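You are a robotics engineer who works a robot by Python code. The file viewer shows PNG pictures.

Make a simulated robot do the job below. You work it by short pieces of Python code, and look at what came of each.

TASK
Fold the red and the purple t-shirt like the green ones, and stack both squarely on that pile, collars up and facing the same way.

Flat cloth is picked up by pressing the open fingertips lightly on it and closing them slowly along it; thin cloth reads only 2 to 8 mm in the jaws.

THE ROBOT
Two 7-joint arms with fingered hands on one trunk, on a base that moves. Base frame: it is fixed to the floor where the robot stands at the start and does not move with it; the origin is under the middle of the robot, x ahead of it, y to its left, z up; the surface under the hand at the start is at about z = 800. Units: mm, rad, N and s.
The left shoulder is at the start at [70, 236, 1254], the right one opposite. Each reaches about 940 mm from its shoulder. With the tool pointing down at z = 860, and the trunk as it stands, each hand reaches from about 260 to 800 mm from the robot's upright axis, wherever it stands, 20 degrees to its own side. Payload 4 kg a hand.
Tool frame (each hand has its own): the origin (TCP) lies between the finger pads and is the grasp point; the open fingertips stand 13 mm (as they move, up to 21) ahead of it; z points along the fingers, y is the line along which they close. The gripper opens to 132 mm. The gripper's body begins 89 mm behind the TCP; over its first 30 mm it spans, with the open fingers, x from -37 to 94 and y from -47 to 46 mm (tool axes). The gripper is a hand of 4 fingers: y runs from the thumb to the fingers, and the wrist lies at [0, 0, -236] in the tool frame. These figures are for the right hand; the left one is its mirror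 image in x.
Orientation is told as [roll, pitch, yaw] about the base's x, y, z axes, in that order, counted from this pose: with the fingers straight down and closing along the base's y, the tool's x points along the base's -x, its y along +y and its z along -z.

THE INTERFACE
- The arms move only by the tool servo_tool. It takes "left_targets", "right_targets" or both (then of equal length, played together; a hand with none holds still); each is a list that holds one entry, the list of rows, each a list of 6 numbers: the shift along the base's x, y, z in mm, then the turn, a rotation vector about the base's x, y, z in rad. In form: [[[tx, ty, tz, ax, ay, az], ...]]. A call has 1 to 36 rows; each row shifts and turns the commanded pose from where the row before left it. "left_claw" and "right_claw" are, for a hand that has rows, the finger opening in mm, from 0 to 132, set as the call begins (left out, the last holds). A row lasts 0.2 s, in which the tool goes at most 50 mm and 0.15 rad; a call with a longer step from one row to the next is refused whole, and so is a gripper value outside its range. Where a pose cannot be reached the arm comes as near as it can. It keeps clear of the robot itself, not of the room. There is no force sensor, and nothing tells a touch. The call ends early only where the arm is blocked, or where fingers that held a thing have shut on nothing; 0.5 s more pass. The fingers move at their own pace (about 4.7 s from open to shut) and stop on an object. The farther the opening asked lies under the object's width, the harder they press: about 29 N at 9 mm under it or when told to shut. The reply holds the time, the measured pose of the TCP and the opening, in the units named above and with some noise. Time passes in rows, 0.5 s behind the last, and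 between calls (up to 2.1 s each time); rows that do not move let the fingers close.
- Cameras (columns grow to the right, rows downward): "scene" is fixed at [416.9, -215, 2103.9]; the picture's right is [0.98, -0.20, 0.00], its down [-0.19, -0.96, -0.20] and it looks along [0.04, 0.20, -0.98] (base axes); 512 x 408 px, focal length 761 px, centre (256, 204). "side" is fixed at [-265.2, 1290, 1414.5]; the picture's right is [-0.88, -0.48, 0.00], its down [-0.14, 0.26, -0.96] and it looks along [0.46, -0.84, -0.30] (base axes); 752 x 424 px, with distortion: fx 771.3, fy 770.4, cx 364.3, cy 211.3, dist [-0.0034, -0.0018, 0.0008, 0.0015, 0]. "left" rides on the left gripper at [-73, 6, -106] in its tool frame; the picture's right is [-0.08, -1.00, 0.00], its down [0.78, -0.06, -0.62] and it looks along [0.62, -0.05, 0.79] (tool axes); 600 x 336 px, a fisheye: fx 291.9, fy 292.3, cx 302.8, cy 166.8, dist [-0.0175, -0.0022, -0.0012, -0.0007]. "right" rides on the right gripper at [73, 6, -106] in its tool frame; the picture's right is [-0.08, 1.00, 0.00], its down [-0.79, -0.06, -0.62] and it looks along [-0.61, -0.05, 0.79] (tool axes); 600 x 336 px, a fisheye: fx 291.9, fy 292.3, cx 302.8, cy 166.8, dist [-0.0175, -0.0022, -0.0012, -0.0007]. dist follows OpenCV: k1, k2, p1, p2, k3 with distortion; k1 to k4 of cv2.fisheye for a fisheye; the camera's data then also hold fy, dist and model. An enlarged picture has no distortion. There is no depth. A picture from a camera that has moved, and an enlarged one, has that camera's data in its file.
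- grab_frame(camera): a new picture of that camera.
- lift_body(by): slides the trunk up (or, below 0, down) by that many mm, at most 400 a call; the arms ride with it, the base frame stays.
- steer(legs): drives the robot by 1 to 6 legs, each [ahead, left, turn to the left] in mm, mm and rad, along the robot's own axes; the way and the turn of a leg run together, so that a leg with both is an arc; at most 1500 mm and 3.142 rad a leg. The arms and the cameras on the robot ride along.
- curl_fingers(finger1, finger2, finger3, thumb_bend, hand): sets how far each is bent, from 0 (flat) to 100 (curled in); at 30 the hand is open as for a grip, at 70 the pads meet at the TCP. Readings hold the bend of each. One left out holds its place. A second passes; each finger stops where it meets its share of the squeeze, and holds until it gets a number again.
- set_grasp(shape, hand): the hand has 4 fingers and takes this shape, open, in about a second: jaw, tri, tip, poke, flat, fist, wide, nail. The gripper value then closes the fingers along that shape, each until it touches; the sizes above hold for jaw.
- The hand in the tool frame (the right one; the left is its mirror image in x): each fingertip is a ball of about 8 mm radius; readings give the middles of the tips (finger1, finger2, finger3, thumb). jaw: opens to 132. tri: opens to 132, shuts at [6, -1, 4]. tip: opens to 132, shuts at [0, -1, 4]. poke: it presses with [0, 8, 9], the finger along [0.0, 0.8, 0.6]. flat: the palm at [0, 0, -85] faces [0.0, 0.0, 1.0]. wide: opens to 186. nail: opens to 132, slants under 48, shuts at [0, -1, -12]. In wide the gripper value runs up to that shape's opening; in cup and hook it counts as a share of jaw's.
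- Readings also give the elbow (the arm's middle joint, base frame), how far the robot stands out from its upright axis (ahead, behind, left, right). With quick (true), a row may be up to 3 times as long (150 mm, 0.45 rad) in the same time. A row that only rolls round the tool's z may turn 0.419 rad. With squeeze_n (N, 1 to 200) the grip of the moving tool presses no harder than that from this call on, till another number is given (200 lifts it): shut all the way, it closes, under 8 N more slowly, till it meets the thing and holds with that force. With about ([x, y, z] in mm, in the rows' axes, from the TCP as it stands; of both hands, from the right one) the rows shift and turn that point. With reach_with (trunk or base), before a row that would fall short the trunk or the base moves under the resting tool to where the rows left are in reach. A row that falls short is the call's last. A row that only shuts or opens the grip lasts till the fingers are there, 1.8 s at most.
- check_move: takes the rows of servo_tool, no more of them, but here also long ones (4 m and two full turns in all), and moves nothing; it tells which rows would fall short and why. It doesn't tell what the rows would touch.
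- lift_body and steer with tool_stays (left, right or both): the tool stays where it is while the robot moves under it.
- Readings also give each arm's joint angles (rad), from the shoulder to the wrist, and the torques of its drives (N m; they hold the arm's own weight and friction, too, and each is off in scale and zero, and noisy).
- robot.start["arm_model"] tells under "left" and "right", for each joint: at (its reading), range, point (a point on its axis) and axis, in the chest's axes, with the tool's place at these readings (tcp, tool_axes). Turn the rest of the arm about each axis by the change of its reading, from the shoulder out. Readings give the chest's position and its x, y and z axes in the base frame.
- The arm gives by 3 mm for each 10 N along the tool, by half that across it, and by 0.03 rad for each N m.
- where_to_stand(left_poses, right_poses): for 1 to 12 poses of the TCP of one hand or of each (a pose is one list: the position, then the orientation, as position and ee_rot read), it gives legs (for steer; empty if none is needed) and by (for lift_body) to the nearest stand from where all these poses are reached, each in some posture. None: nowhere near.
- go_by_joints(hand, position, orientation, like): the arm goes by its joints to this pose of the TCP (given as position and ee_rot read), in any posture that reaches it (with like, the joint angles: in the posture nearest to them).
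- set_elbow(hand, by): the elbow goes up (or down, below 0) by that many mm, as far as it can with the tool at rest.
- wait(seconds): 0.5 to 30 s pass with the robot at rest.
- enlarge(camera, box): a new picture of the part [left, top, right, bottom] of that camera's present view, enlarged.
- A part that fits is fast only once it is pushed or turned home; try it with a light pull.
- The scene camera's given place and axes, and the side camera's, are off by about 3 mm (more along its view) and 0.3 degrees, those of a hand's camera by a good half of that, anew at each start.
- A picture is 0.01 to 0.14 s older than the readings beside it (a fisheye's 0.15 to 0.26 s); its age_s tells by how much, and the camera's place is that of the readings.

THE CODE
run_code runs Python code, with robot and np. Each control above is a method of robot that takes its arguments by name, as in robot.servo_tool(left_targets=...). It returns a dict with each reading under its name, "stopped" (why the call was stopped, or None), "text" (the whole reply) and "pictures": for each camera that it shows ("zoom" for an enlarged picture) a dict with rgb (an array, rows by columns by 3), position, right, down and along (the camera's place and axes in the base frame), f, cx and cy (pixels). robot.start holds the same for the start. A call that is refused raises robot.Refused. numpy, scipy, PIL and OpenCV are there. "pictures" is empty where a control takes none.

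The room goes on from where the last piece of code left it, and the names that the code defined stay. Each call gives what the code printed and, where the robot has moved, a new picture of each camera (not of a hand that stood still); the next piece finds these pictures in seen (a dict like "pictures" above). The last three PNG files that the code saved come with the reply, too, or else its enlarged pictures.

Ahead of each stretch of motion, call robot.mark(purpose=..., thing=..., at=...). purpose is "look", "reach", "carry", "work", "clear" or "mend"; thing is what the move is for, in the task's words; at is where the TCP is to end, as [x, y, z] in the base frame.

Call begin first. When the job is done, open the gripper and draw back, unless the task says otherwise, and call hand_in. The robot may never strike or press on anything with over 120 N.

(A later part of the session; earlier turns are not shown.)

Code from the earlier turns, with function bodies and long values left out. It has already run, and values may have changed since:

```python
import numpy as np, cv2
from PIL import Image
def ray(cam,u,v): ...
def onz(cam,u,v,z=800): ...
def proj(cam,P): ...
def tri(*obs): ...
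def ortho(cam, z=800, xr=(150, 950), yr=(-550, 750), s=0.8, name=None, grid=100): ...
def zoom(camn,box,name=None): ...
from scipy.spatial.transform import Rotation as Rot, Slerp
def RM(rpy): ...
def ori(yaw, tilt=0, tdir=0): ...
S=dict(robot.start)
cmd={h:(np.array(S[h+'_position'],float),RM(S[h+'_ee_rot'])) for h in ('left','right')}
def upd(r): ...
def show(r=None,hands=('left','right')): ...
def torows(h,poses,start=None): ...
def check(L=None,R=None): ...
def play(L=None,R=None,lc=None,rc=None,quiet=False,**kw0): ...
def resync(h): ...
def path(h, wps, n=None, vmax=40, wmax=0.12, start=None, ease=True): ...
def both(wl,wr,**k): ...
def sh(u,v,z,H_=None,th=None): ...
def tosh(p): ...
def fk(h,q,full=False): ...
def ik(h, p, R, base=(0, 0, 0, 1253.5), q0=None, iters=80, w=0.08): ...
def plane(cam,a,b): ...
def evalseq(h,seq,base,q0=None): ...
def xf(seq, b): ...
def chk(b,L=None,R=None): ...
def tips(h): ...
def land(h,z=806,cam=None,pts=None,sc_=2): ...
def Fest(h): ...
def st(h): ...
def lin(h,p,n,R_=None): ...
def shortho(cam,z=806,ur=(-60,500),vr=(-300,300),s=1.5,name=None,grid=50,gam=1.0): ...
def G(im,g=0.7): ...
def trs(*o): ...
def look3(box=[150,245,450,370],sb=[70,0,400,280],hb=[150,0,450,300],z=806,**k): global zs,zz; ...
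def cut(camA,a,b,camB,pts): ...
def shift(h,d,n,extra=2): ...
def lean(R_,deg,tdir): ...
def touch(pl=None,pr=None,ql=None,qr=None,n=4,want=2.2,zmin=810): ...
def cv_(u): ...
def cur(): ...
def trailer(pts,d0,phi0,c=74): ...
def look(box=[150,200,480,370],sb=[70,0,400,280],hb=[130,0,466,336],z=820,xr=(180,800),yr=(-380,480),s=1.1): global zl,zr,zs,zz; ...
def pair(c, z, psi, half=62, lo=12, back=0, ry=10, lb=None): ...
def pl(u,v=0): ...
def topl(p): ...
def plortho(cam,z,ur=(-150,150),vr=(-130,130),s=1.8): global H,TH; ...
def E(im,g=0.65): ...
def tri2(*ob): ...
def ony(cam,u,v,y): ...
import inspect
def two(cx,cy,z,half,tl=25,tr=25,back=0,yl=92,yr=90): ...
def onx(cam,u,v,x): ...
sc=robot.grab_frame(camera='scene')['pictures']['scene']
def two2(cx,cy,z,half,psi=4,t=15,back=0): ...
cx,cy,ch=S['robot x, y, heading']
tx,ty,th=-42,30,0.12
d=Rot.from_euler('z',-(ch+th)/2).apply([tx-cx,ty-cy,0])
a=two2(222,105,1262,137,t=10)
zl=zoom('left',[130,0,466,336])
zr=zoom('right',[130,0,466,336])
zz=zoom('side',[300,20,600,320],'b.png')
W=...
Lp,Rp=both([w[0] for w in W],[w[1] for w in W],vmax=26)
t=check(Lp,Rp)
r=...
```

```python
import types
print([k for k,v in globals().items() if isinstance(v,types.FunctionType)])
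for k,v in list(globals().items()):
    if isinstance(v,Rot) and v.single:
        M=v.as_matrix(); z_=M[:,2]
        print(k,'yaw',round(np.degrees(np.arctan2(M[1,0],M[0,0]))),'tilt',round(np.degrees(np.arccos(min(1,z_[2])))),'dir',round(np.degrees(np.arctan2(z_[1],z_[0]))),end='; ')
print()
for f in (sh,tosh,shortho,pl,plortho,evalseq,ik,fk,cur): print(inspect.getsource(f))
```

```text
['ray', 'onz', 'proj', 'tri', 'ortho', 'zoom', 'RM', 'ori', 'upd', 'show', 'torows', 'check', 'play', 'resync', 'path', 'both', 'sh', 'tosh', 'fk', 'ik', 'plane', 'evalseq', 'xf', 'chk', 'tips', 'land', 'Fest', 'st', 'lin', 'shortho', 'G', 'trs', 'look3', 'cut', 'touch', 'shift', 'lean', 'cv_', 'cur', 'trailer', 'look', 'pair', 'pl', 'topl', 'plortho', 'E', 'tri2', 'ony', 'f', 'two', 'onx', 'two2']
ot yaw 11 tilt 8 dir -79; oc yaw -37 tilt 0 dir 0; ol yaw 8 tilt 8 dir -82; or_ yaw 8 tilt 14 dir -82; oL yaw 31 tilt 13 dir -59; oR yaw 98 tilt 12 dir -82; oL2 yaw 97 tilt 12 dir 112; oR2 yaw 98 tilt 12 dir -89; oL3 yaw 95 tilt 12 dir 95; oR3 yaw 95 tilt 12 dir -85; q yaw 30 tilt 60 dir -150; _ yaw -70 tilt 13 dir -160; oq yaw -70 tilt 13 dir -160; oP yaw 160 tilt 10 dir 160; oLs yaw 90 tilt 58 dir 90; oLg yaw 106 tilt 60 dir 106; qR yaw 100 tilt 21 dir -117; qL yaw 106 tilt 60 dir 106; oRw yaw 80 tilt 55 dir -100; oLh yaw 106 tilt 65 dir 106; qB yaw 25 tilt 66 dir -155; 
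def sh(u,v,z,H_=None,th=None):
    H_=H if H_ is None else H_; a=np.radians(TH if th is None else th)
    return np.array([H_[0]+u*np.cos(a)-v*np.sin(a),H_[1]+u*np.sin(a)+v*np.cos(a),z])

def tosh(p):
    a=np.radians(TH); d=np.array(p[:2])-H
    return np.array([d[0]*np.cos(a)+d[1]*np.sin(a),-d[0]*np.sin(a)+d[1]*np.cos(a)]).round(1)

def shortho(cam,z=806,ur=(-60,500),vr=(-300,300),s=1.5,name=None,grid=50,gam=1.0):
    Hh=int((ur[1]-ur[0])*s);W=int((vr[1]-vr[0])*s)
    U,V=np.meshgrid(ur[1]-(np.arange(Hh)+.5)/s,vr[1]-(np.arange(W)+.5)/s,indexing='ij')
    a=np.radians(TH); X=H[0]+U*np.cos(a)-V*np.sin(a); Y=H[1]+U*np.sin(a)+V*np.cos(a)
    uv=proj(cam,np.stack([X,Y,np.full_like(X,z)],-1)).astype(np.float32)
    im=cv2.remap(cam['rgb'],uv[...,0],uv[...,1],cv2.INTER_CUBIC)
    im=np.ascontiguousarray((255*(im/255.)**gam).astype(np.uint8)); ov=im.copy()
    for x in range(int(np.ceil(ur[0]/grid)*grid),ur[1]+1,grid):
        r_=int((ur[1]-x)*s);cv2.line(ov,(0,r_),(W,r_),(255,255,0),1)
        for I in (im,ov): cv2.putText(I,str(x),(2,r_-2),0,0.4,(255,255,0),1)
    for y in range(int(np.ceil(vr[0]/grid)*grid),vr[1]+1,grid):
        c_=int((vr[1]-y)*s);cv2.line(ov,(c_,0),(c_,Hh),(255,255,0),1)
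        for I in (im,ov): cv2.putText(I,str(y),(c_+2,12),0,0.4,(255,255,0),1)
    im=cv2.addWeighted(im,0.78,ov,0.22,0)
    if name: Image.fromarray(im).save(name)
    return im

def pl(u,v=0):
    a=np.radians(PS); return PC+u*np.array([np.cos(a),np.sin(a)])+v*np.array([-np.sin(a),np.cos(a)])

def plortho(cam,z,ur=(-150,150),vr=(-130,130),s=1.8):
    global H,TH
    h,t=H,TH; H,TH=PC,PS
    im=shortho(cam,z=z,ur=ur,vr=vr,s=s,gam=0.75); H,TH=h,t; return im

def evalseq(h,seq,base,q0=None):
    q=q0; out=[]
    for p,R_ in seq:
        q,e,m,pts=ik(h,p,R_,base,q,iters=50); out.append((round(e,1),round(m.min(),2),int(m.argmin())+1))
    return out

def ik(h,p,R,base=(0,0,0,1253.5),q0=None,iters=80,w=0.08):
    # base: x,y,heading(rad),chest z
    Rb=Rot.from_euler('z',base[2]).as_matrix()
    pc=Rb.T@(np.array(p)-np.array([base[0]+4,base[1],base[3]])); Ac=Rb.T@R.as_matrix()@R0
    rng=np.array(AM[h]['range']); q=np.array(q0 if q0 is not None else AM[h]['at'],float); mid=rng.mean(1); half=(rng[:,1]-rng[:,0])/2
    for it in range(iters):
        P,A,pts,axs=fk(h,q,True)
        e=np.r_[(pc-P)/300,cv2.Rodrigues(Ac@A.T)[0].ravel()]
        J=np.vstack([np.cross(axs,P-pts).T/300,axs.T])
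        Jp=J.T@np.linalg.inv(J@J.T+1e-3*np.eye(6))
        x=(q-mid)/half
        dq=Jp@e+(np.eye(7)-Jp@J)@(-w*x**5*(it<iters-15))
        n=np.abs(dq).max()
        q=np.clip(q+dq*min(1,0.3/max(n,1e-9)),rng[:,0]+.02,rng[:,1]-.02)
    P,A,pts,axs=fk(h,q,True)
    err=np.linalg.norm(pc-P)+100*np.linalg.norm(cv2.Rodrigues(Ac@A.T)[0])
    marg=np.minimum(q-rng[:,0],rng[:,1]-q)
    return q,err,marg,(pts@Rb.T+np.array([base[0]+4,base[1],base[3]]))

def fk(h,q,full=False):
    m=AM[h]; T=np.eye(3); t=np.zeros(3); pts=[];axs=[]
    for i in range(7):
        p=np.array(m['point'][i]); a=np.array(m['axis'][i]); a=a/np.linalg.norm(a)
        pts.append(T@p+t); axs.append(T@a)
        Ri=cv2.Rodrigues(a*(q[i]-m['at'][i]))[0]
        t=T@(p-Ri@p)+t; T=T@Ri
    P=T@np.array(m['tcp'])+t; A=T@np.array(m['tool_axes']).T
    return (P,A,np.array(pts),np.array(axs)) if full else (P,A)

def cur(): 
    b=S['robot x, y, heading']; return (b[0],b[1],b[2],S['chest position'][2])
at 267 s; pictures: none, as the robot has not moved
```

```python
H=np.array([702,138.]); TH=184.0
# v>0 is toward -y (robot's right)
oS=ori(4,10,-86)
def sidefold(sgn):
    sl=[sh(325,sgn*v,z) for v,z in ((229,818),(165,888),(100,912),(-14,846),(-100,835))]
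    hm=[sh(24,sgn*v,z) for v,z in ((137,817),(107,841),(90,848),(57,832),(-8,828))]
    return [(p,oS) for p in sl],[(p,oS) for p in hm]
sL,hL=sidefold(-1); sR,hR=sidefold(1)
half=[two2(*sh(u,0,0)[:2],z,58,t=12) for u,z in ((10,818),(140,925),(270,942),(366,852),(436,843))]
lay=[two2(680,137,830,139,t=6,back=-3),two2(725,140,828,139,t=6,back=-3)]
def short(t): return 'ok' if 'every' in t else t[:330]
for b in ((40,25,0.15,1255),(70,20,0.15,1255),(70,20,0.3,1255),(70,20,0.15,1215),(40,25,0.25,1200)):
    print(b)
    print('  lay',short(chk(b,[w[0] for w in lay],[w[1] for w in lay])))
    print('  Lfold',short(chk(b,sL,hL)))
    print('  Rfold',short(chk(b,hR,sR)))
    print('  half',short(chk(b,[w[0] for w in half],[w[1] for w in half])))
```

```text
(40, 25, 0.15, 1255)
  lay ok
  Lfold left hand would fall short: row 1 (row 1: joint 4, 5 at its end (1 is at the shoulder); short by 306.0 mm and 1.082 rad; another posture of the arm reaches the last pose; | right hand would fall short: row 1, 2 (row 1: joint 2, 3 at its end (1 is at the shoulder); short by 31.0 mm and 0.07 rad; another posture of the arm reaches
  Rfold left hand would fall short: row 1, 2, 3, 4, 5 (row 1: joint 2 at its end (1 is at the shoulder); short by 97.0 mm and 0.244 rad; another posture of the arm reaches the la | right hand would fall short: row 1, 2, 3, 4, 5 (row 1: joint 4 at its end (1 is at the shoulder); short by 381.0 mm and 1.326 rad; another posture of the arm
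  half left hand would fall short: row 5 (row 5: joint 4 at its end (1 is at the shoulder); short by 22.0 mm and 0.0 rad; the last pose is in reach with the trunk moved by 50.0 
(70, 20, 0.15, 1255)
  lay ok
  Lfold left hand would fall short: row 1, 2, 3 (row 1: joint 4, 5 at its end (1 is at the shoulder); short by 341.0 mm and 1.222 rad; another posture of the arm reaches the last | right hand would fall short: row 1 (row 1: joint 2 at its end (1 is at the shoulder); short by 19.0 mm and 0.052 rad; another posture of the arm reaches the 
  Rfold left hand would fall short: row 1, 2, 3, 4 (row 1: joint 2 at its end (1 is at the shoulder); short by 66.0 mm and 0.175 rad; another posture of the arm reaches the last  | right hand would fall short: row 1, 2, 3, 4, 5 (row 1: joint 4 at its end (1 is at the shoulder); short by 381.0 mm and 1.344 rad; another posture of the arm
  half left hand would fall short: row 5 (row 5: joint 4 at its end (1 is at the shoulder); short by 58.0 mm and 0.0 rad; the last pose is in reach with the trunk moved by 50.0 
(70, 20, 0.3, 1255)
  lay left hand would fall short: row 2 (row 2: joint 3 at its end (1 is at the shoulder); short by 7.0 mm and 0.0 rad; another posture of the arm reaches the last pose; with r
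  Lfold ok
  Rfold left hand would fall short: row 1, 2, 3, 4, 5 (row 1: the arm would meet the robot's body; short by 149.0 mm and 0.401 rad; no clear posture reaches the last pose from he | right hand would fall short: row 1, 2, 3, 4, 5 (row 1: joint 4, 5 at its end (1 is at the shoulder); short by 397.0 mm and 1.501 rad; another posture of the 
  half left hand would fall short: row 5 (row 5: joint 4, 5 at its end (1 is at the shoulder); short by 11.0 mm and 0.0 rad; the last pose is in reach with the trunk moved by 50 | right hand would fall short: row 5 (row 5: joint 4, 5 at its end (1 is at the shoulder); short by 31.0 mm and 0.0 rad; the last pose is in reach with the tru
(70, 20, 0.15, 1215)
  lay ok
  Lfold left hand would fall short: row 1, 2, 3 (row 1: joint 4 at its end (1 is at the shoulder); short by 300.0 mm and 1.169 rad; another posture of the arm reaches the last po | right hand would fall short: row 1 (row 1: joint 2 at its end (1 is at the shoulder); short by 10.0 mm and 0.017 rad; another posture of the arm reaches the 
  Rfold left hand would fall short: row 1, 2, 3, 4 (row 1: joint 2, 5 at its end (1 is at the shoulder); short by 59.0 mm and 0.157 rad; another posture of the arm reaches the la | right hand would fall short: row 1, 2, 3, 4 (row 1: joint 4 at its end (1 is at the shoulder); short by 343.0 mm and 1.326 rad; another posture of the arm re
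  half left hand would fall short: row 4, 5 (row 4: joint 4 at its end (1 is at the shoulder); short by 39.0 mm and 0.0 rad; the last pose is in reach with the trunk moved by 10 | right hand would fall short: row 5 (row 5: joint 4, 5 at its end (1 is at the shoulder); short by 24.0 mm and 0.0 rad; the last pose is in reach with the tru
(40, 25, 0.25, 1200)
  lay left hand would fall short: row 2 (row 2: joint 3 at its end (1 is at the shoulder); short by 17.0 mm and 0.0 rad; another posture of the arm reaches the last pose; with 
  Lfold ok
  Rfold left hand would fall short: row 1, 2, 3, 4, 5 (row 1: the arm would meet the robot's body; short by 148.0 mm and 0.401 rad; another posture of the arm reaches the last po | right hand would fall short: row 1, 2, 3, 4, 5 (row 1: joint 4, 5 at its end (1 is at the shoulder); short by 338.0 mm and 1.396 rad; another posture of the 
  half left hand would fall short: row 5 (row 5: joint 4 at its end (1 is at the shoulder); short by 34.0 mm and 0.0 rad; the last pose is in reach with the trunk moved by 50.0  | right hand would fall short: row 5 (row 5: joint 4 at its end (1 is at the shoulder); short by 58.0 mm and 0.0 rad; the last pose is in reach with the trunk
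at 267 s; pictures: scene, side
```

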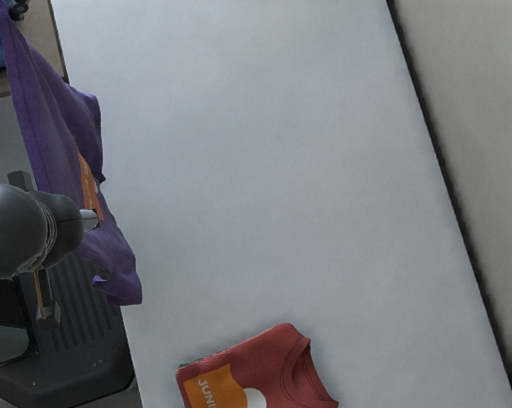

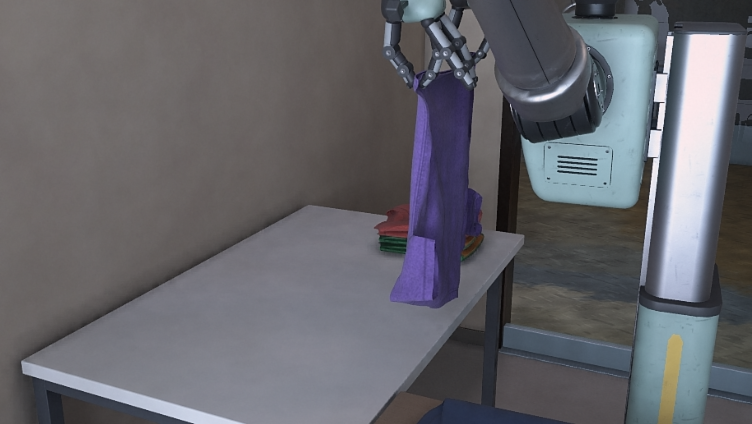

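```python
import itertools,time
q0L=ik('left',[450,200,860],ori(4),(0,0,0,1255))[0]; q0R=ik('right',[450,-200,860],ori(4),(0,0,0,1255))[0]
q9L=ik('left',[450,200,860],ori(94),(0,0,0,1255))[0]; q9R=ik('right',[450,-200,860],ori(94),(0,0,0,1255))[0]
def score(h,seq,b,q0):
    o=evalseq(h,seq,b,q0); e=max(x[0] for x in o); m=min(o,key=lambda x:x[1])
    return (float(e),float(m[1]),m[2])
t0=time.time()
for b in itertools.product((0,40,75),(22,),(-0.15,0.0,0.15,0.3,0.45),(1255,)):
    print(b,'Lf',score('left',sL[::2],b,q0L),score('right',hL[::2],b,q0R),'Rf',score('left',hR[::2],b,q0L),score('right',sR[::2],b,q0R),'half',score('left',[w[0] for w in half[::2]],b,q9L),score('right',[w[1] for w in half[::2]],b,q9R))
print(time.time()-t0)
```

```text
(0, 22, -0.15, 1255) Lf (0.0, 0.09, 4) (240.1, 0.02, 3) Rf (164.2, 0.02, 3) (0.0, 0.02, 2) half (75.0, 0.02, 4) (1159.4, 0.02, 2)
(0, 22, 0.0, 1255) Lf (0.0, 0.14, 5) (178.2, 0.02, 2) Rf (279.1, 0.02, 2) (0.0, 0.19, 2) half (26.8, 0.02, 4) (117.2, 0.02, 3)
(0, 22, 0.15, 1255) Lf (0.0, 0.18, 5) (149.1, 0.02, 2) Rf (252.3, 0.02, 2) (0.0, 0.27, 4) half (0.0, 0.06, 4) (0.0, 0.16, 4)
(0, 22, 0.3, 1255) Lf (0.0, 0.02, 2) (140.2, 0.02, 3) Rf (255.0, 0.02, 3) (0.0, 0.15, 4) half (1239.2, 0.02, 3) (0.0, 0.06, 4)
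(0, 22, 0.45, 1255) Lf (56.2, 0.02, 2) (0.0, 0.3, 2) Rf (276.8, 0.02, 3) (0.0, 0.03, 4) half (1173.0, 0.02, 2) (25.5, 0.02, 4)
(40, 22, -0.15, 1255) Lf (25.5, 0.02, 4) (217.2, 0.02, 2) Rf (0.0, 0.17, 5) (0.0, 0.02, 2) half (124.3, 0.02, 4) (73.2, 0.02, 2)
(40, 22, 0.0, 1255) Lf (0.0, 0.08, 4) (133.4, 0.02, 2) Rf (129.2, 0.02, 2) (0.0, 0.17, 2) half (77.8, 0.02, 4) (0.0, 0.15, 2)
(40, 22, 0.15, 1255) Lf (0.0, 0.16, 5) (127.7, 0.02, 2) Rf (221.7, 0.02, 2) (0.0, 0.16, 4) half (30.1, 0.02, 4) (0.0, 0.09, 4)
(40, 22, 0.3, 1255) Lf (0.0, 0.03, 2) (0.0, 0.1, 2) Rf (251.5, 0.02, 2) (0.0, 0.04, 4) half (0.0, 0.06, 4) (7.4, 0.02, 4)
(40, 22, 0.45, 1255) Lf (40.3, 0.02, 2) (0.0, 0.31, 5) Rf (256.7, 0.02, 2) (47.4, 0.02, 4) half (1181.4, 0.02, 2) (51.0, 0.02, 4)
(75, 22, -0.15, 1255) Lf (75.4, 0.02, 4) (258.1, 0.02, 2) Rf (0.0, 0.17, 5) (4.9, 0.02, 2) half (163.0, 0.02, 4) (23.8, 0.02, 2)
(75, 22, 0.0, 1255) Lf (21.7, 0.02, 4) (167.3, 0.02, 2) Rf (24.3, 0.02, 2) (0.0, 0.14, 2) half (119.4, 0.02, 4) (0.0, 0.12, 4)
(75, 22, 0.15, 1255) Lf (0.0, 0.09, 4) (73.8, 0.02, 2) Rf (99.4, 0.02, 2) (0.0, 0.07, 4) half (74.1, 0.02, 4) (0.0, 0.04, 4)
(75, 22, 0.3, 1255) Lf (0.0, 0.02, 2) (0.0, 0.22, 2) Rf (199.1, 0.02, 2) (33.4, 0.02, 4) half (27.7, 0.02, 4) (26.2, 0.02, 4)
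(75, 22, 0.45, 1255) Lf (33.9, 0.02, 2) (0.0, 0.32, 5) Rf (284.2, 0.02, 2) (90.7, 0.02, 4) half (0.5, 0.02, 2) (64.7, 0.02, 4)
3.3881428241729736
at 267 s; pictures: none, as the robot has not moved
```

```python
q18L=ik('left',[450,200,860],ori(184),(0,0,0,1255),q9L)[0]
def seto(seq,o): return [(p,o) for p,_ in seq]
hR2=seto(hR,ori(184,14,94)); hL2=seto(hL,ori(4,15,-86)); sL2=seto(sL,ori(184,8,94))
half=[two2(*sh(u,0,0)[:2],z,58,t=12) for u,z in ((10,818),(270,942),(436,843))]
f_=lambda s:'%3d/%.2f/j%d'%s
for b in itertools.product((10,40,70),(28,),(0.0,0.1,0.2,0.3),(1255,1300)):
    print(b,'Lf',f_(score('left',sL[::2],b,q0L)),f_(score('left',sL2[::2],b,q18L)),f_(score('right',hL2[::2],b,q0R)),'Rf',f_(score('left',hR2[::2],b,q18L)),f_(score('right',sR[::2],b,q0R)),'half',f_(score('left',[w[0] for w in half],b,q9L)),f_(score('right',[w[1] for w in half],b,q9R)))
```

```text
(10, 28, 0.0, 1255) Lf   0/0.14/j5   0/0.12/j4 158/0.02/j2 Rf   0/0.22/j2   0/0.20/j2 half  37/0.02/j4  47/0.02/j3
(10, 28, 0.0, 1300) Lf   0/0.19/j5   0/0.19/j4 161/0.02/j2 Rf   0/0.15/j3   0/0.20/j2 half   0/0.06/j4 138/0.02/j3
(10, 28, 0.1, 1255) Lf   0/0.17/j5   0/0.20/j4 119/0.02/j2 Rf  26/0.02/j3   0/0.27/j4 half   5/0.02/j4   0/0.16/j4
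(10, 28, 0.1, 1300) Lf   0/0.21/j5   0/0.25/j5 128/0.02/j2 Rf 125/0.02/j2   0/0.30/j5 half   0/0.12/j4   0/0.10/j3
(10, 28, 0.2, 1255) Lf   0/0.11/j2   0/0.27/j5 127/0.02/j2 Rf 114/0.02/j2   0/0.19/j4 half   0/0.06/j3   0/0.10/j4
(10, 28, 0.2, 1300) Lf   0/0.11/j2   0/0.28/j5 136/0.02/j2 Rf 123/0.02/j2   0/0.25/j4 half  67/0.02/j3   0/0.20/j4
(10, 28, 0.3, 1255) Lf   2/0.02/j2   0/0.30/j5   0/0.13/j3 Rf 148/0.02/j2   0/0.11/j4 half 132/0.02/j3   0/0.03/j4
(10, 28, 0.3, 1300) Lf   1/0.02/j2   0/0.30/j5  61/0.02/j3 Rf 150/0.02/j4   0/0.18/j4 half 1034/0.02/j3   0/0.14/j4
(40, 28, 0.0, 1255) Lf   0/0.09/j4   0/0.02/j4 103/0.02/j2 Rf   0/0.34/j5   0/0.18/j2 half  75/0.02/j4   0/0.16/j4
(40, 28, 0.0, 1300) Lf   0/0.16/j4   0/0.10/j4 123/0.02/j3 Rf   0/0.31/j2   0/0.19/j2 half   9/0.02/j4   0/0.12/j2
(40, 28, 0.1, 1255) Lf   0/0.15/j5   0/0.10/j4  91/0.02/j2 Rf   0/0.14/j2   0/0.19/j4 half  43/0.02/j4   0/0.10/j4
(40, 28, 0.1, 1300) Lf   0/0.19/j5   0/0.17/j4 117/0.02/j2 Rf   0/0.08/j2   0/0.25/j4 half   0/0.05/j4   0/0.21/j4
(40, 28, 0.2, 1255) Lf   0/0.10/j2   0/0.18/j4   0/0.03/j2 Rf  43/0.02/j2   0/0.11/j4 half  11/0.02/j4   0/0.05/j4
(40, 28, 0.2, 1300) Lf   0/0.11/j2   0/0.25/j4  56/0.02/j2 Rf  61/0.02/j2   0/0.17/j4 half   0/0.11/j4   0/0.15/j4
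(40, 28, 0.3, 1255) Lf   1/0.02/j2   0/0.26/j4   0/0.24/j2 Rf 113/0.02/j2   0/0.03/j4 half   0/0.06/j4  14/0.02/j4
(40, 28, 0.3, 1300) Lf   0/0.02/j2   0/0.29/j5   0/0.17/j2 Rf  91/0.02/j2   0/0.10/j4 half  39/0.02/j3   0/0.10/j4
(70, 28, 0.0, 1255) Lf  11/0.02/j4  44/0.02/j4 150/0.02/j2 Rf   0/0.35/j5   0/0.16/j2 half 111/0.02/j4   0/0.11/j4
(70, 28, 0.0, 1300) Lf   0/0.07/j4   6/0.02/j4 115/0.02/j2 Rf   0/0.37/j5   0/0.17/j2 half  37/0.02/j4   0/0.21/j4
(70, 28, 0.1, 1255) Lf   0/0.07/j4   7/0.02/j4  67/0.02/j2 Rf   0/0.29/j2   0/0.11/j4 half  80/0.02/j4   0/0.06/j4
(70, 28, 0.1, 1300) Lf   0/0.14/j4   0/0.08/j4  80/0.02/j2 Rf   0/0.23/j2   0/0.17/j4 half  13/0.02/j4   0/0.17/j4
(70, 28, 0.2, 1255) Lf   0/0.09/j2   0/0.08/j4   0/0.12/j2 Rf   0/0.06/j2   0/0.03/j4 half  50/0.02/j4   5/0.02/j4
(70, 28, 0.2, 1300) Lf   0/0.10/j2   0/0.15/j4   0/0.05/j2 Rf  14/0.02/j2   0/0.10/j4 half   0/0.04/j4   0/0.12/j4
(70, 28, 0.3, 1255) Lf   2/0.02/j2   0/0.16/j4   0/0.36/j2 Rf  94/0.02/j2  33/0.02/j4 half  19/0.02/j4  31/0.02/j4
(70, 28, 0.3, 1300) Lf   0/0.02/j2   0/0.23/j4   0/0.30/j2 Rf 116/0.02/j2   0/0.03/j4 half   0/0.09/j4   0/0.07/j4
at 267 s; pictures: none, as the robot has not moved
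```

```python
def goto(tx,ty,th,stay=None):
    cx,cy,ch=S['robot x, y, heading']
    d=Rot.from_euler('z',-(ch+th)/2).apply([tx-cx,ty-cy,0])
    kw={'tool_stays':stay} if stay else {}
    r=robot.steer(legs=[[float(d[0]),float(d[1]),float(th-ch)]],**kw); upd(r); print('steer',r['stopped'],S['robot x, y, heading'],S['chest position'])
    resync('left'); resync('right'); return r
Lp,Rp=both([w[0] for w in W[:4]],[w[1] for w in W[:4]],vmax=26)
t=check(Lp,Rp); print(len(Lp),t[:30])
robot.mark(purpose='work',thing='purple t-shirt (lay it face down)',at=W[-1][1][0].tolist())
if 'every' in t:
    r=play(Lp,Rp)
    look(box=[100,150,500,400],sb=[70,0,440,330],z=808,xr=(180,800),yr=(-250,480))
```

```text
21 every row is in reach
left fin
left [546.9 267.  918.5] err [ 0.6 -0.7  0.5] [-0.004  0.002 -0.002] open 0.0 tq [21.4, -0.2, 6.6, -3.2, 0.15, -0.04, 0.03]
right [567.2  -8.6 918.4] err [1.5 1.1 0.4] [ 0.005 -0.001  0.001] open 0.0 tq [21.86, -0.38, 7.21, -2.68, -0.02, 0.16, 0.02]
at 272 s; pictures: scene, right, left, side, a.png, b.png, c.png
```

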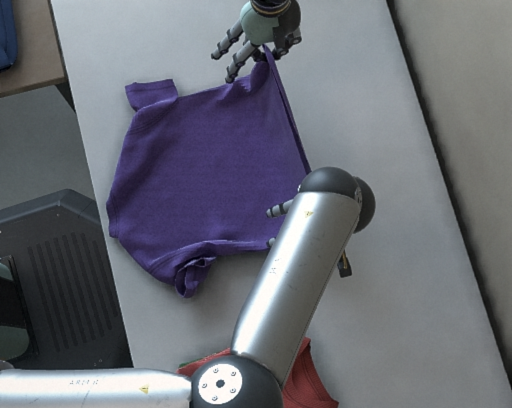

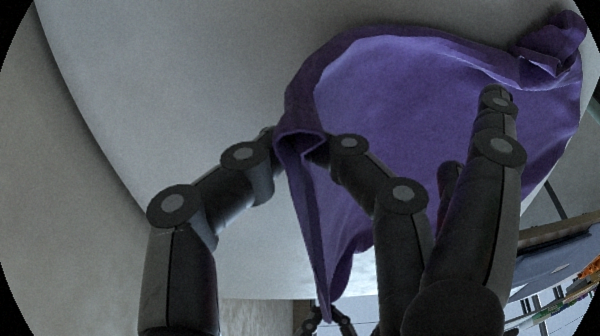

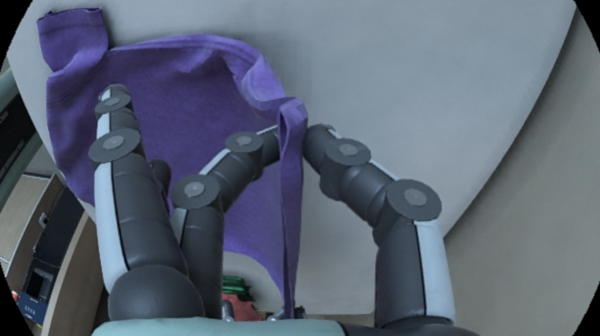

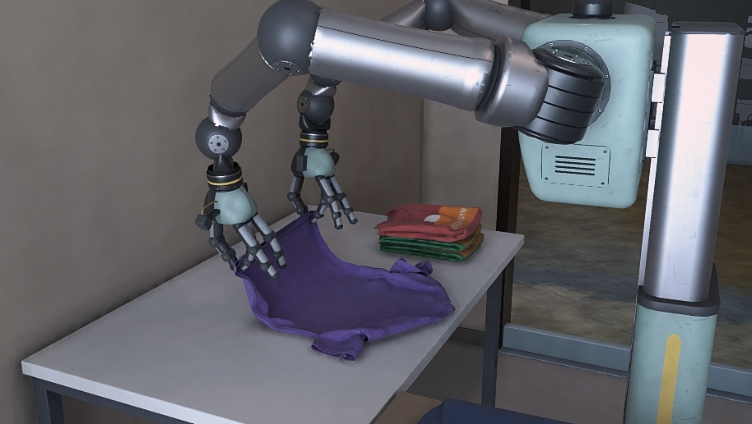

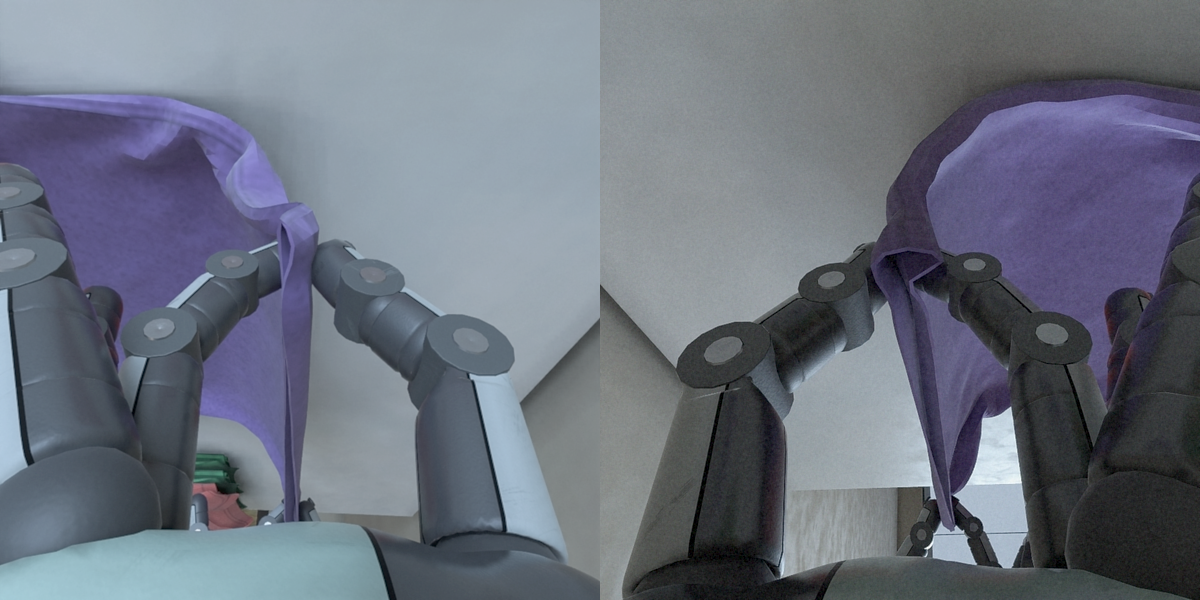

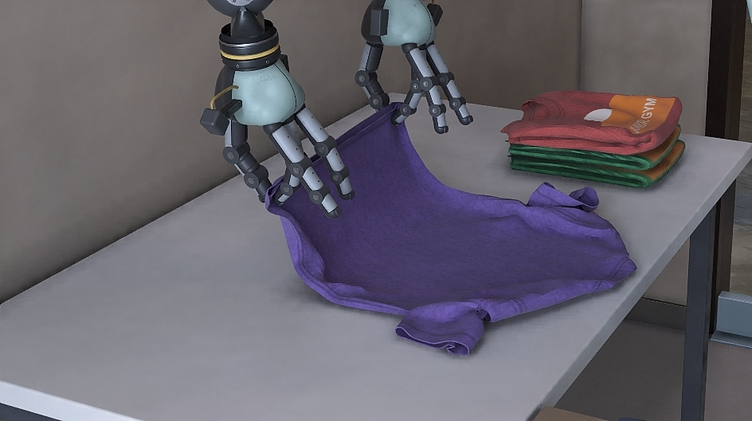

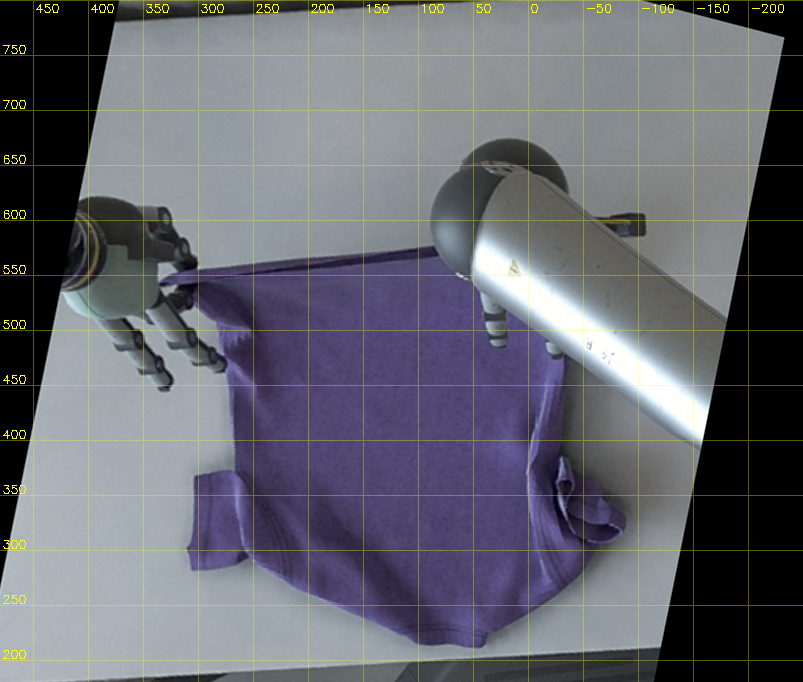

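```python
zs=zoom('scene',[90,60,330,310]); Image.fromarray(G(ortho(zs,z=810,xr=(190,520),yr=(-130,350),s=2.2,grid=50),0.6)).save('c.png')
zz=zoom('side',[290,245,470,370]); Image.fromarray(G(zz['rgb'],0.7)).save('b.png')
zl=zoom('left',[20,0,220,200]); zr=zoom('right',[420,0,600,180]); Image.fromarray(G(np.hstack([zl['rgb'],zr['rgb']]))).save('a.png')
```

```text
at 272 s; pictures: c.png, b.png, a.png
```

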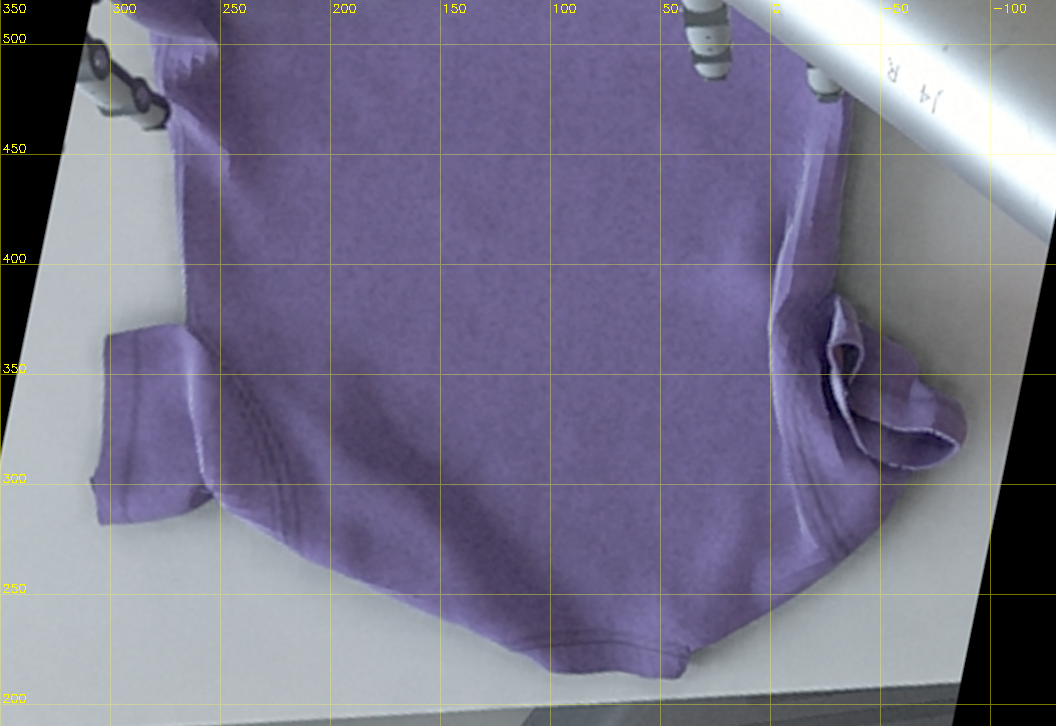

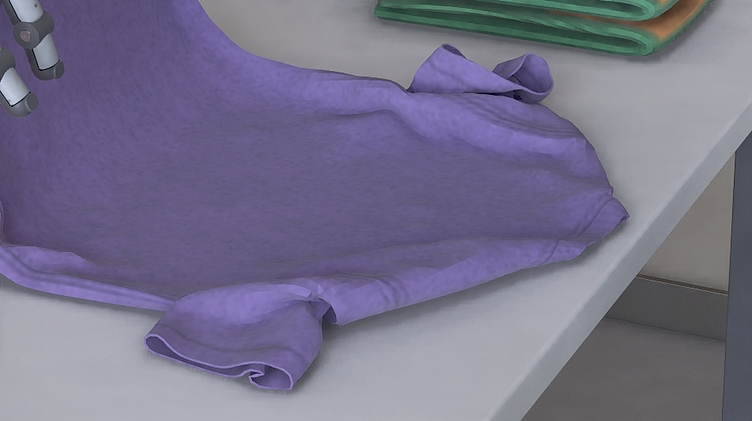

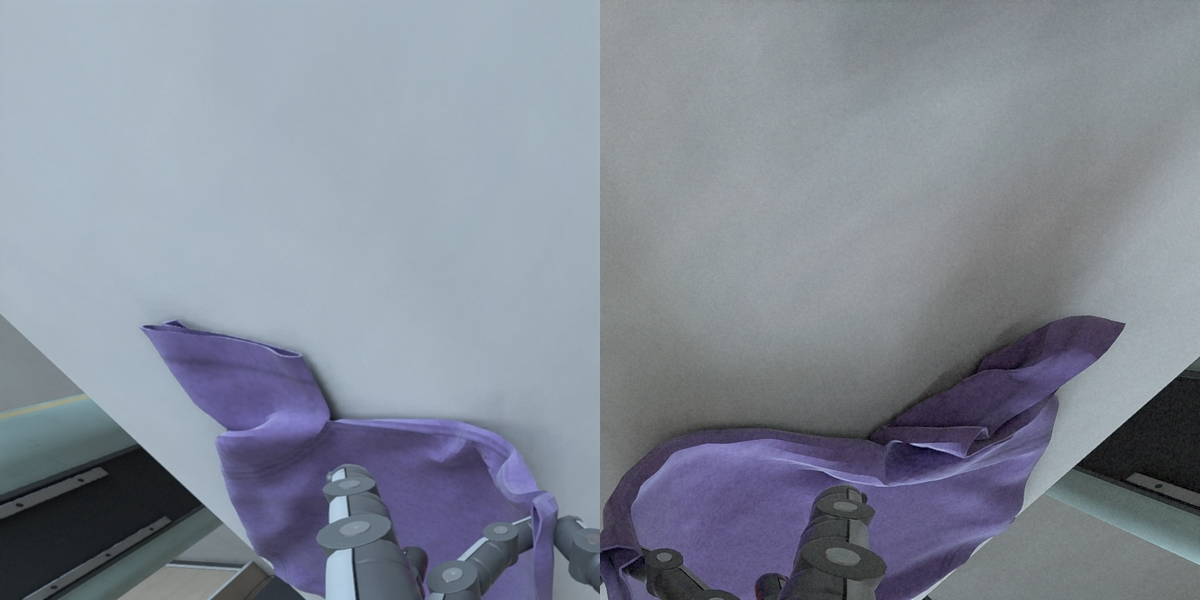

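```python
goto(50,28,0.08,'both')
W2=[two2(625,132,872,139,t=7,back=0),two2(675,133,842,139,t=6,back=0),two2(705,133,831,139,t=6,back=0)]
Lp,Rp=both([w[0] for w in W2],[w[1] for w in W2],vmax=18)
t=check(Lp,Rp); print(len(Lp),t[:300])
robot.mark(purpose='work',thing='purple t-shirt (lay it face down)',at=W2[-1][1][0].tolist())
if 'every' in t:
    r=play(Lp,Rp)
    look(box=[130,200,470,391],sb=[70,0,440,330],z=808,xr=(180,800),yr=(-250,480))
```

```text
steer None [50.4, 30.9, 0.085] [55.2, 30.3, 1254.1]
12 every row is in reach
left fingertips at the last pose, as now bent (base frame): [[606.0, 288.0, 830.0], [687.0, 270.0, 824.0], [621.0, 243.0, 830.0], [704.0, 271.0, 826.0]]
right fingertips at the last pose, as now bent (base frame): [[628.0, -36.0, 829.0], [710.0, -6.0, 824.0], [635.0, 11.0, 829.
left [695.9 271.2 830.8] err [ 0.6 -0.5 -0.2] [ 0.002 -0.002 -0.003] open 0.0 tq [22.91, -0.47, 5.58, -3.03, 0.05, -0.03, 0.1]
right [714.5  -6.7 830.4] err [-0.2 -1.  -0.6] [ 0.     0.002 -0.001] open 0.0 tq [24.72, 0.62, 5.71, -1.91, 0.07, -0.01, 0.0]
at 279 s; pictures: scene, right, left, side, a.png, b.png, c.png
```

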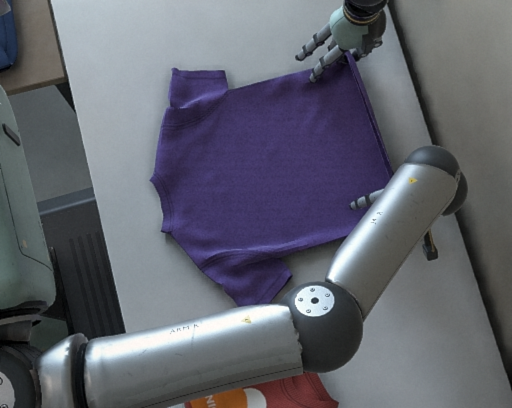

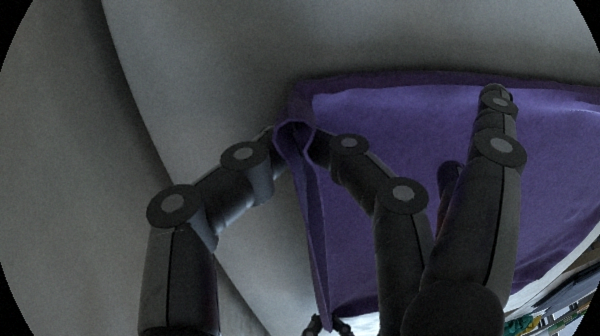

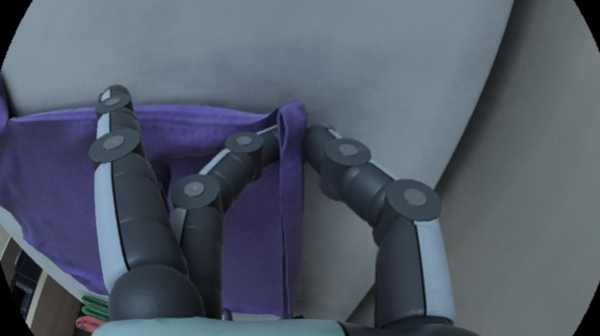

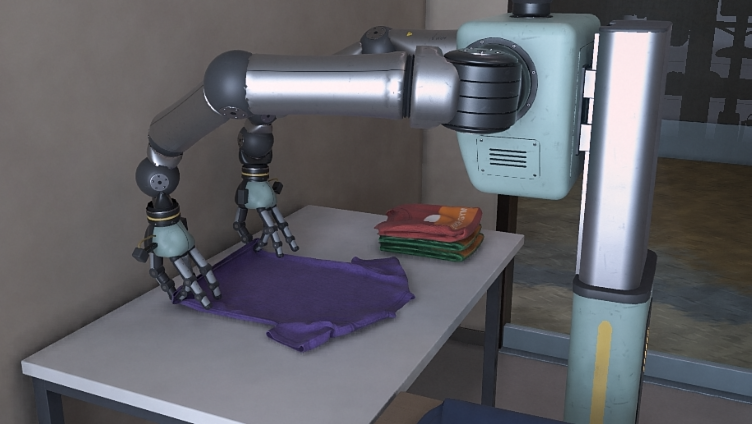

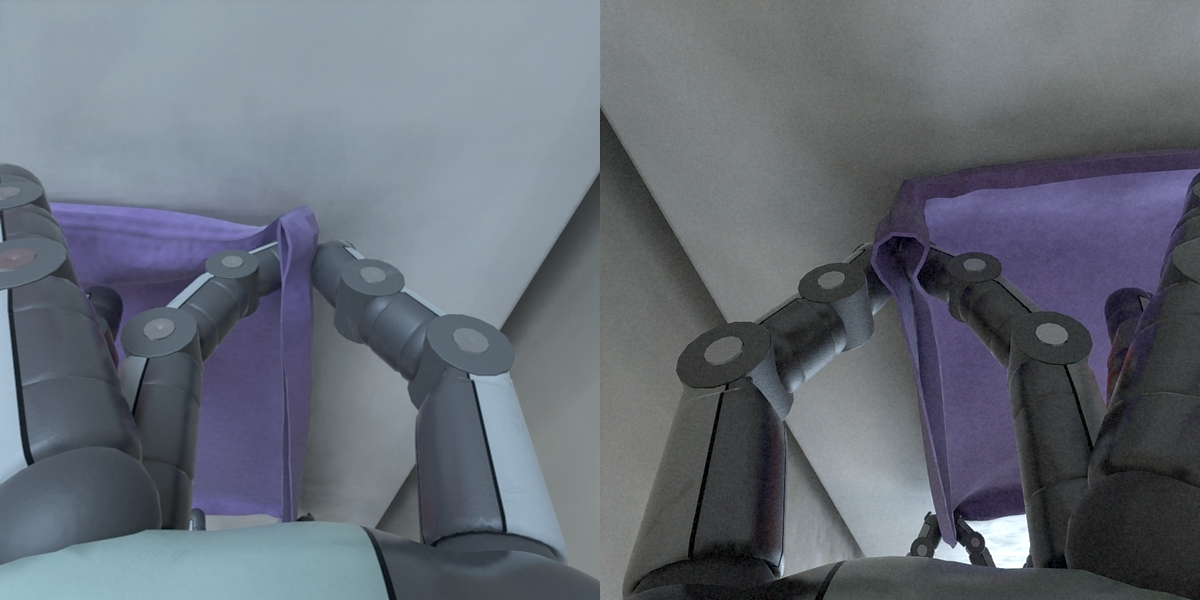

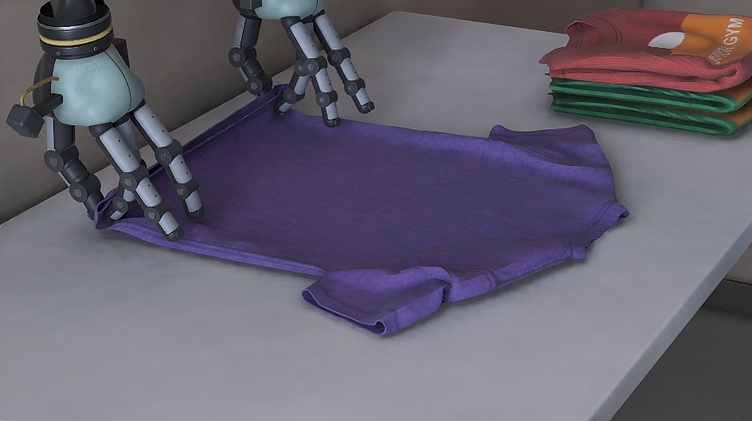

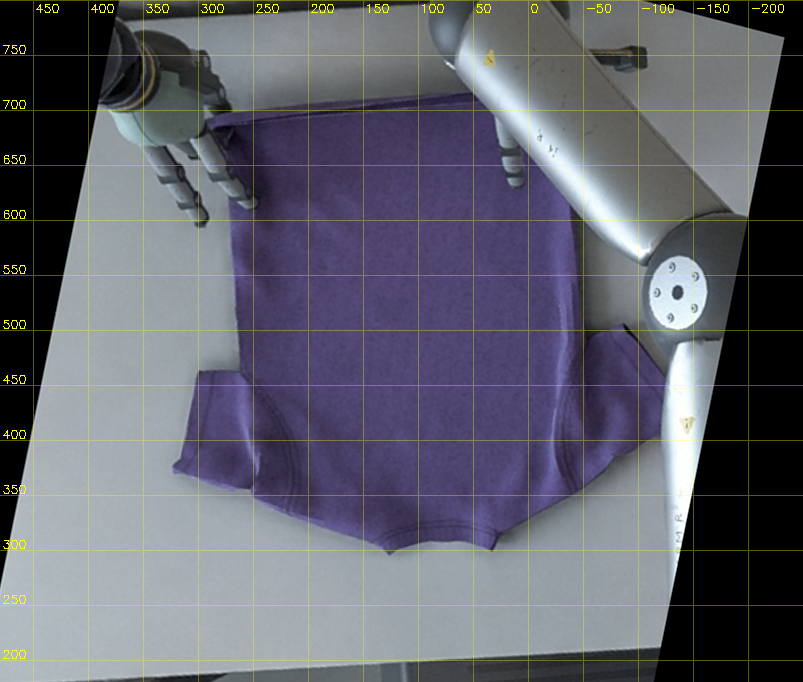

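```python
H=np.array([730,136.5]); TH=187.5
oSR=ori(7.5,15,-82); oSL=ori(187.5,8,97); oSL0=ori(7.5,8,-82)
hem=[(sh(24,v,z),oSR) for v,z in ((-137,817),(-190,822),(-140,848),(-45,828))]
slv=[sh(u,v,z) for u,v,z in ((320,-195,818),(325,-282,826),(325,-150,912),(325,50,835))]
print([p.round(0) for p,_ in hem],[p.round(0) for p in slv])
for b in itertools.product((50,70),(30,),(0.3,0.36,0.42,0.5),(1255,)):
    print(b,'L184',f_(score('left',[(p,oSL) for p in slv],b,q18L)),'L4',f_(score('left',[(p,oSL0) for p in slv],b,q0L)),'R',f_(score('right',hem,b,q0R)))
zs=zoom('scene',[130,40,290,160]); Image.fromarray(G(ortho(zs,z=810,xr=(290,500),yr=(170,370),s=3.5,grid=50),0.6)).save('c.png')
zz=zoom('side',[255,300,375,367]); Image.fromarray(G(zz['rgb'],0.7)).save('b.png')
```

```text
[array([688., 269., 817.]), array([681., 322., 822.]), array([688., 272., 848.]), array([700., 178., 828.])] [array([387., 288., 818.]), array([371., 374., 826.]), array([388., 243., 912.]), array([414.,  45., 835.])]
(50, 30, 0.3, 1255) L184   0/0.27/j5 L4   0/0.12/j2 R  34/0.02/j3
(50, 30, 0.36, 1255) L184   0/0.29/j5 L4   0/0.06/j2 R   0/0.15/j2
(50, 30, 0.42, 1255) L184   0/0.30/j5 L4   3/0.02/j2 R   0/0.27/j2
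(50, 30, 0.5, 1255) L184   0/0.22/j2 L4  30/0.02/j2 R   0/0.34/j5
(70, 30, 0.3, 1255) L184   0/0.21/j4 L4   0/0.12/j2 R   0/0.07/j2
(70, 30, 0.36, 1255) L184   0/0.26/j4 L4   0/0.07/j2 R   0/0.20/j2
(70, 30, 0.42, 1255) L184   0/0.30/j5 L4   1/0.02/j2 R   0/0.34/j5
(70, 30, 0.5, 1255) L184   0/0.23/j2 L4  24/0.02/j2 R   0/0.35/j5
at 279 s; pictures: c.png, b.png
```

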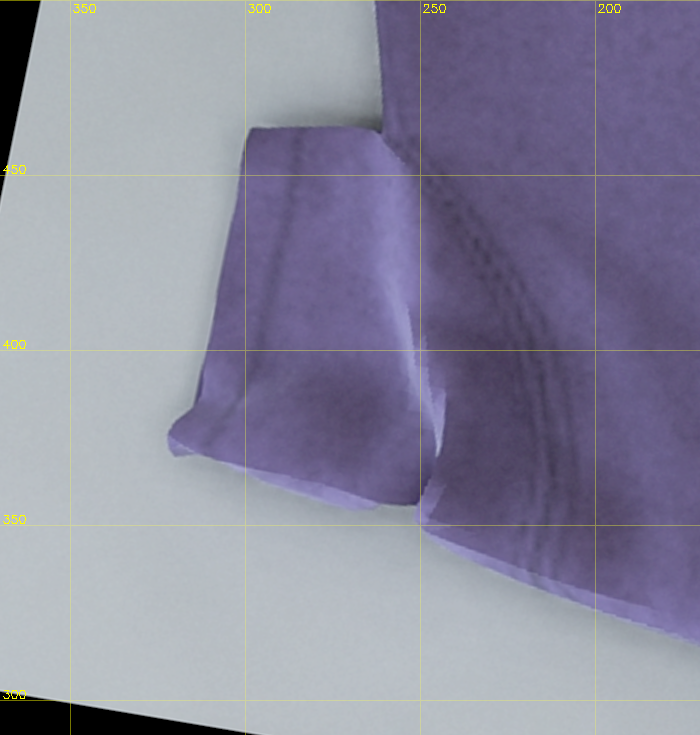

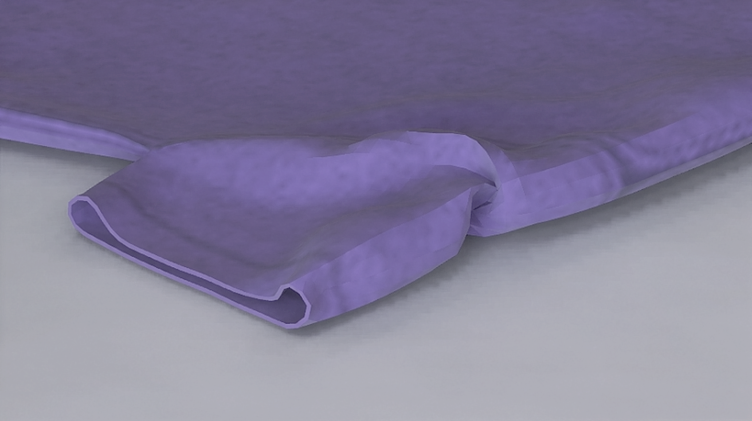

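```python
a=two2(708,133,828,140,psi=7,t=6)
robot.mark(purpose='clear',thing='purple t-shirt',at=[725,-5,900])
play(lin('left',a[0][0],3,a[0][1]),lin('right',a[1][0],3,a[1][1]),quiet=True)
up=lambda h,d,q=None:[cmd[h]]*2+path(h,[(cmd[h][0]+np.array([2,0,25]),cmd[h][1]),(cmd[h][0]+np.array(d),q or cmd[h][1])],n=5)
r=play(up('left',[-8,0,75]),up('right',[-8,0,75]),lc=32,rc=32)
look(box=[130,200,470,391],sb=[70,0,440,330],z=808,xr=(180,800),yr=(-250,480))
```

```text
left [683.3 271.9 902.9] err [ 0.4 -0.1 -0.1] [-0.002 -0.001  0.003] open 31.2 tq [22.02, -1.28, 6.94, -3.08, 0.05, 0.23, -0.04]
right [717.9  -7.4 902.6] err [ 0.8 -1.4 -0.4] [-0.002  0.003 -0.001] open 32.2 tq [24.22, 1.04, 5.37, -3.07, 0.17, 0.18, 0.13]
at 282 s; pictures: scene, right, left, side, a.png, b.png, c.png
```

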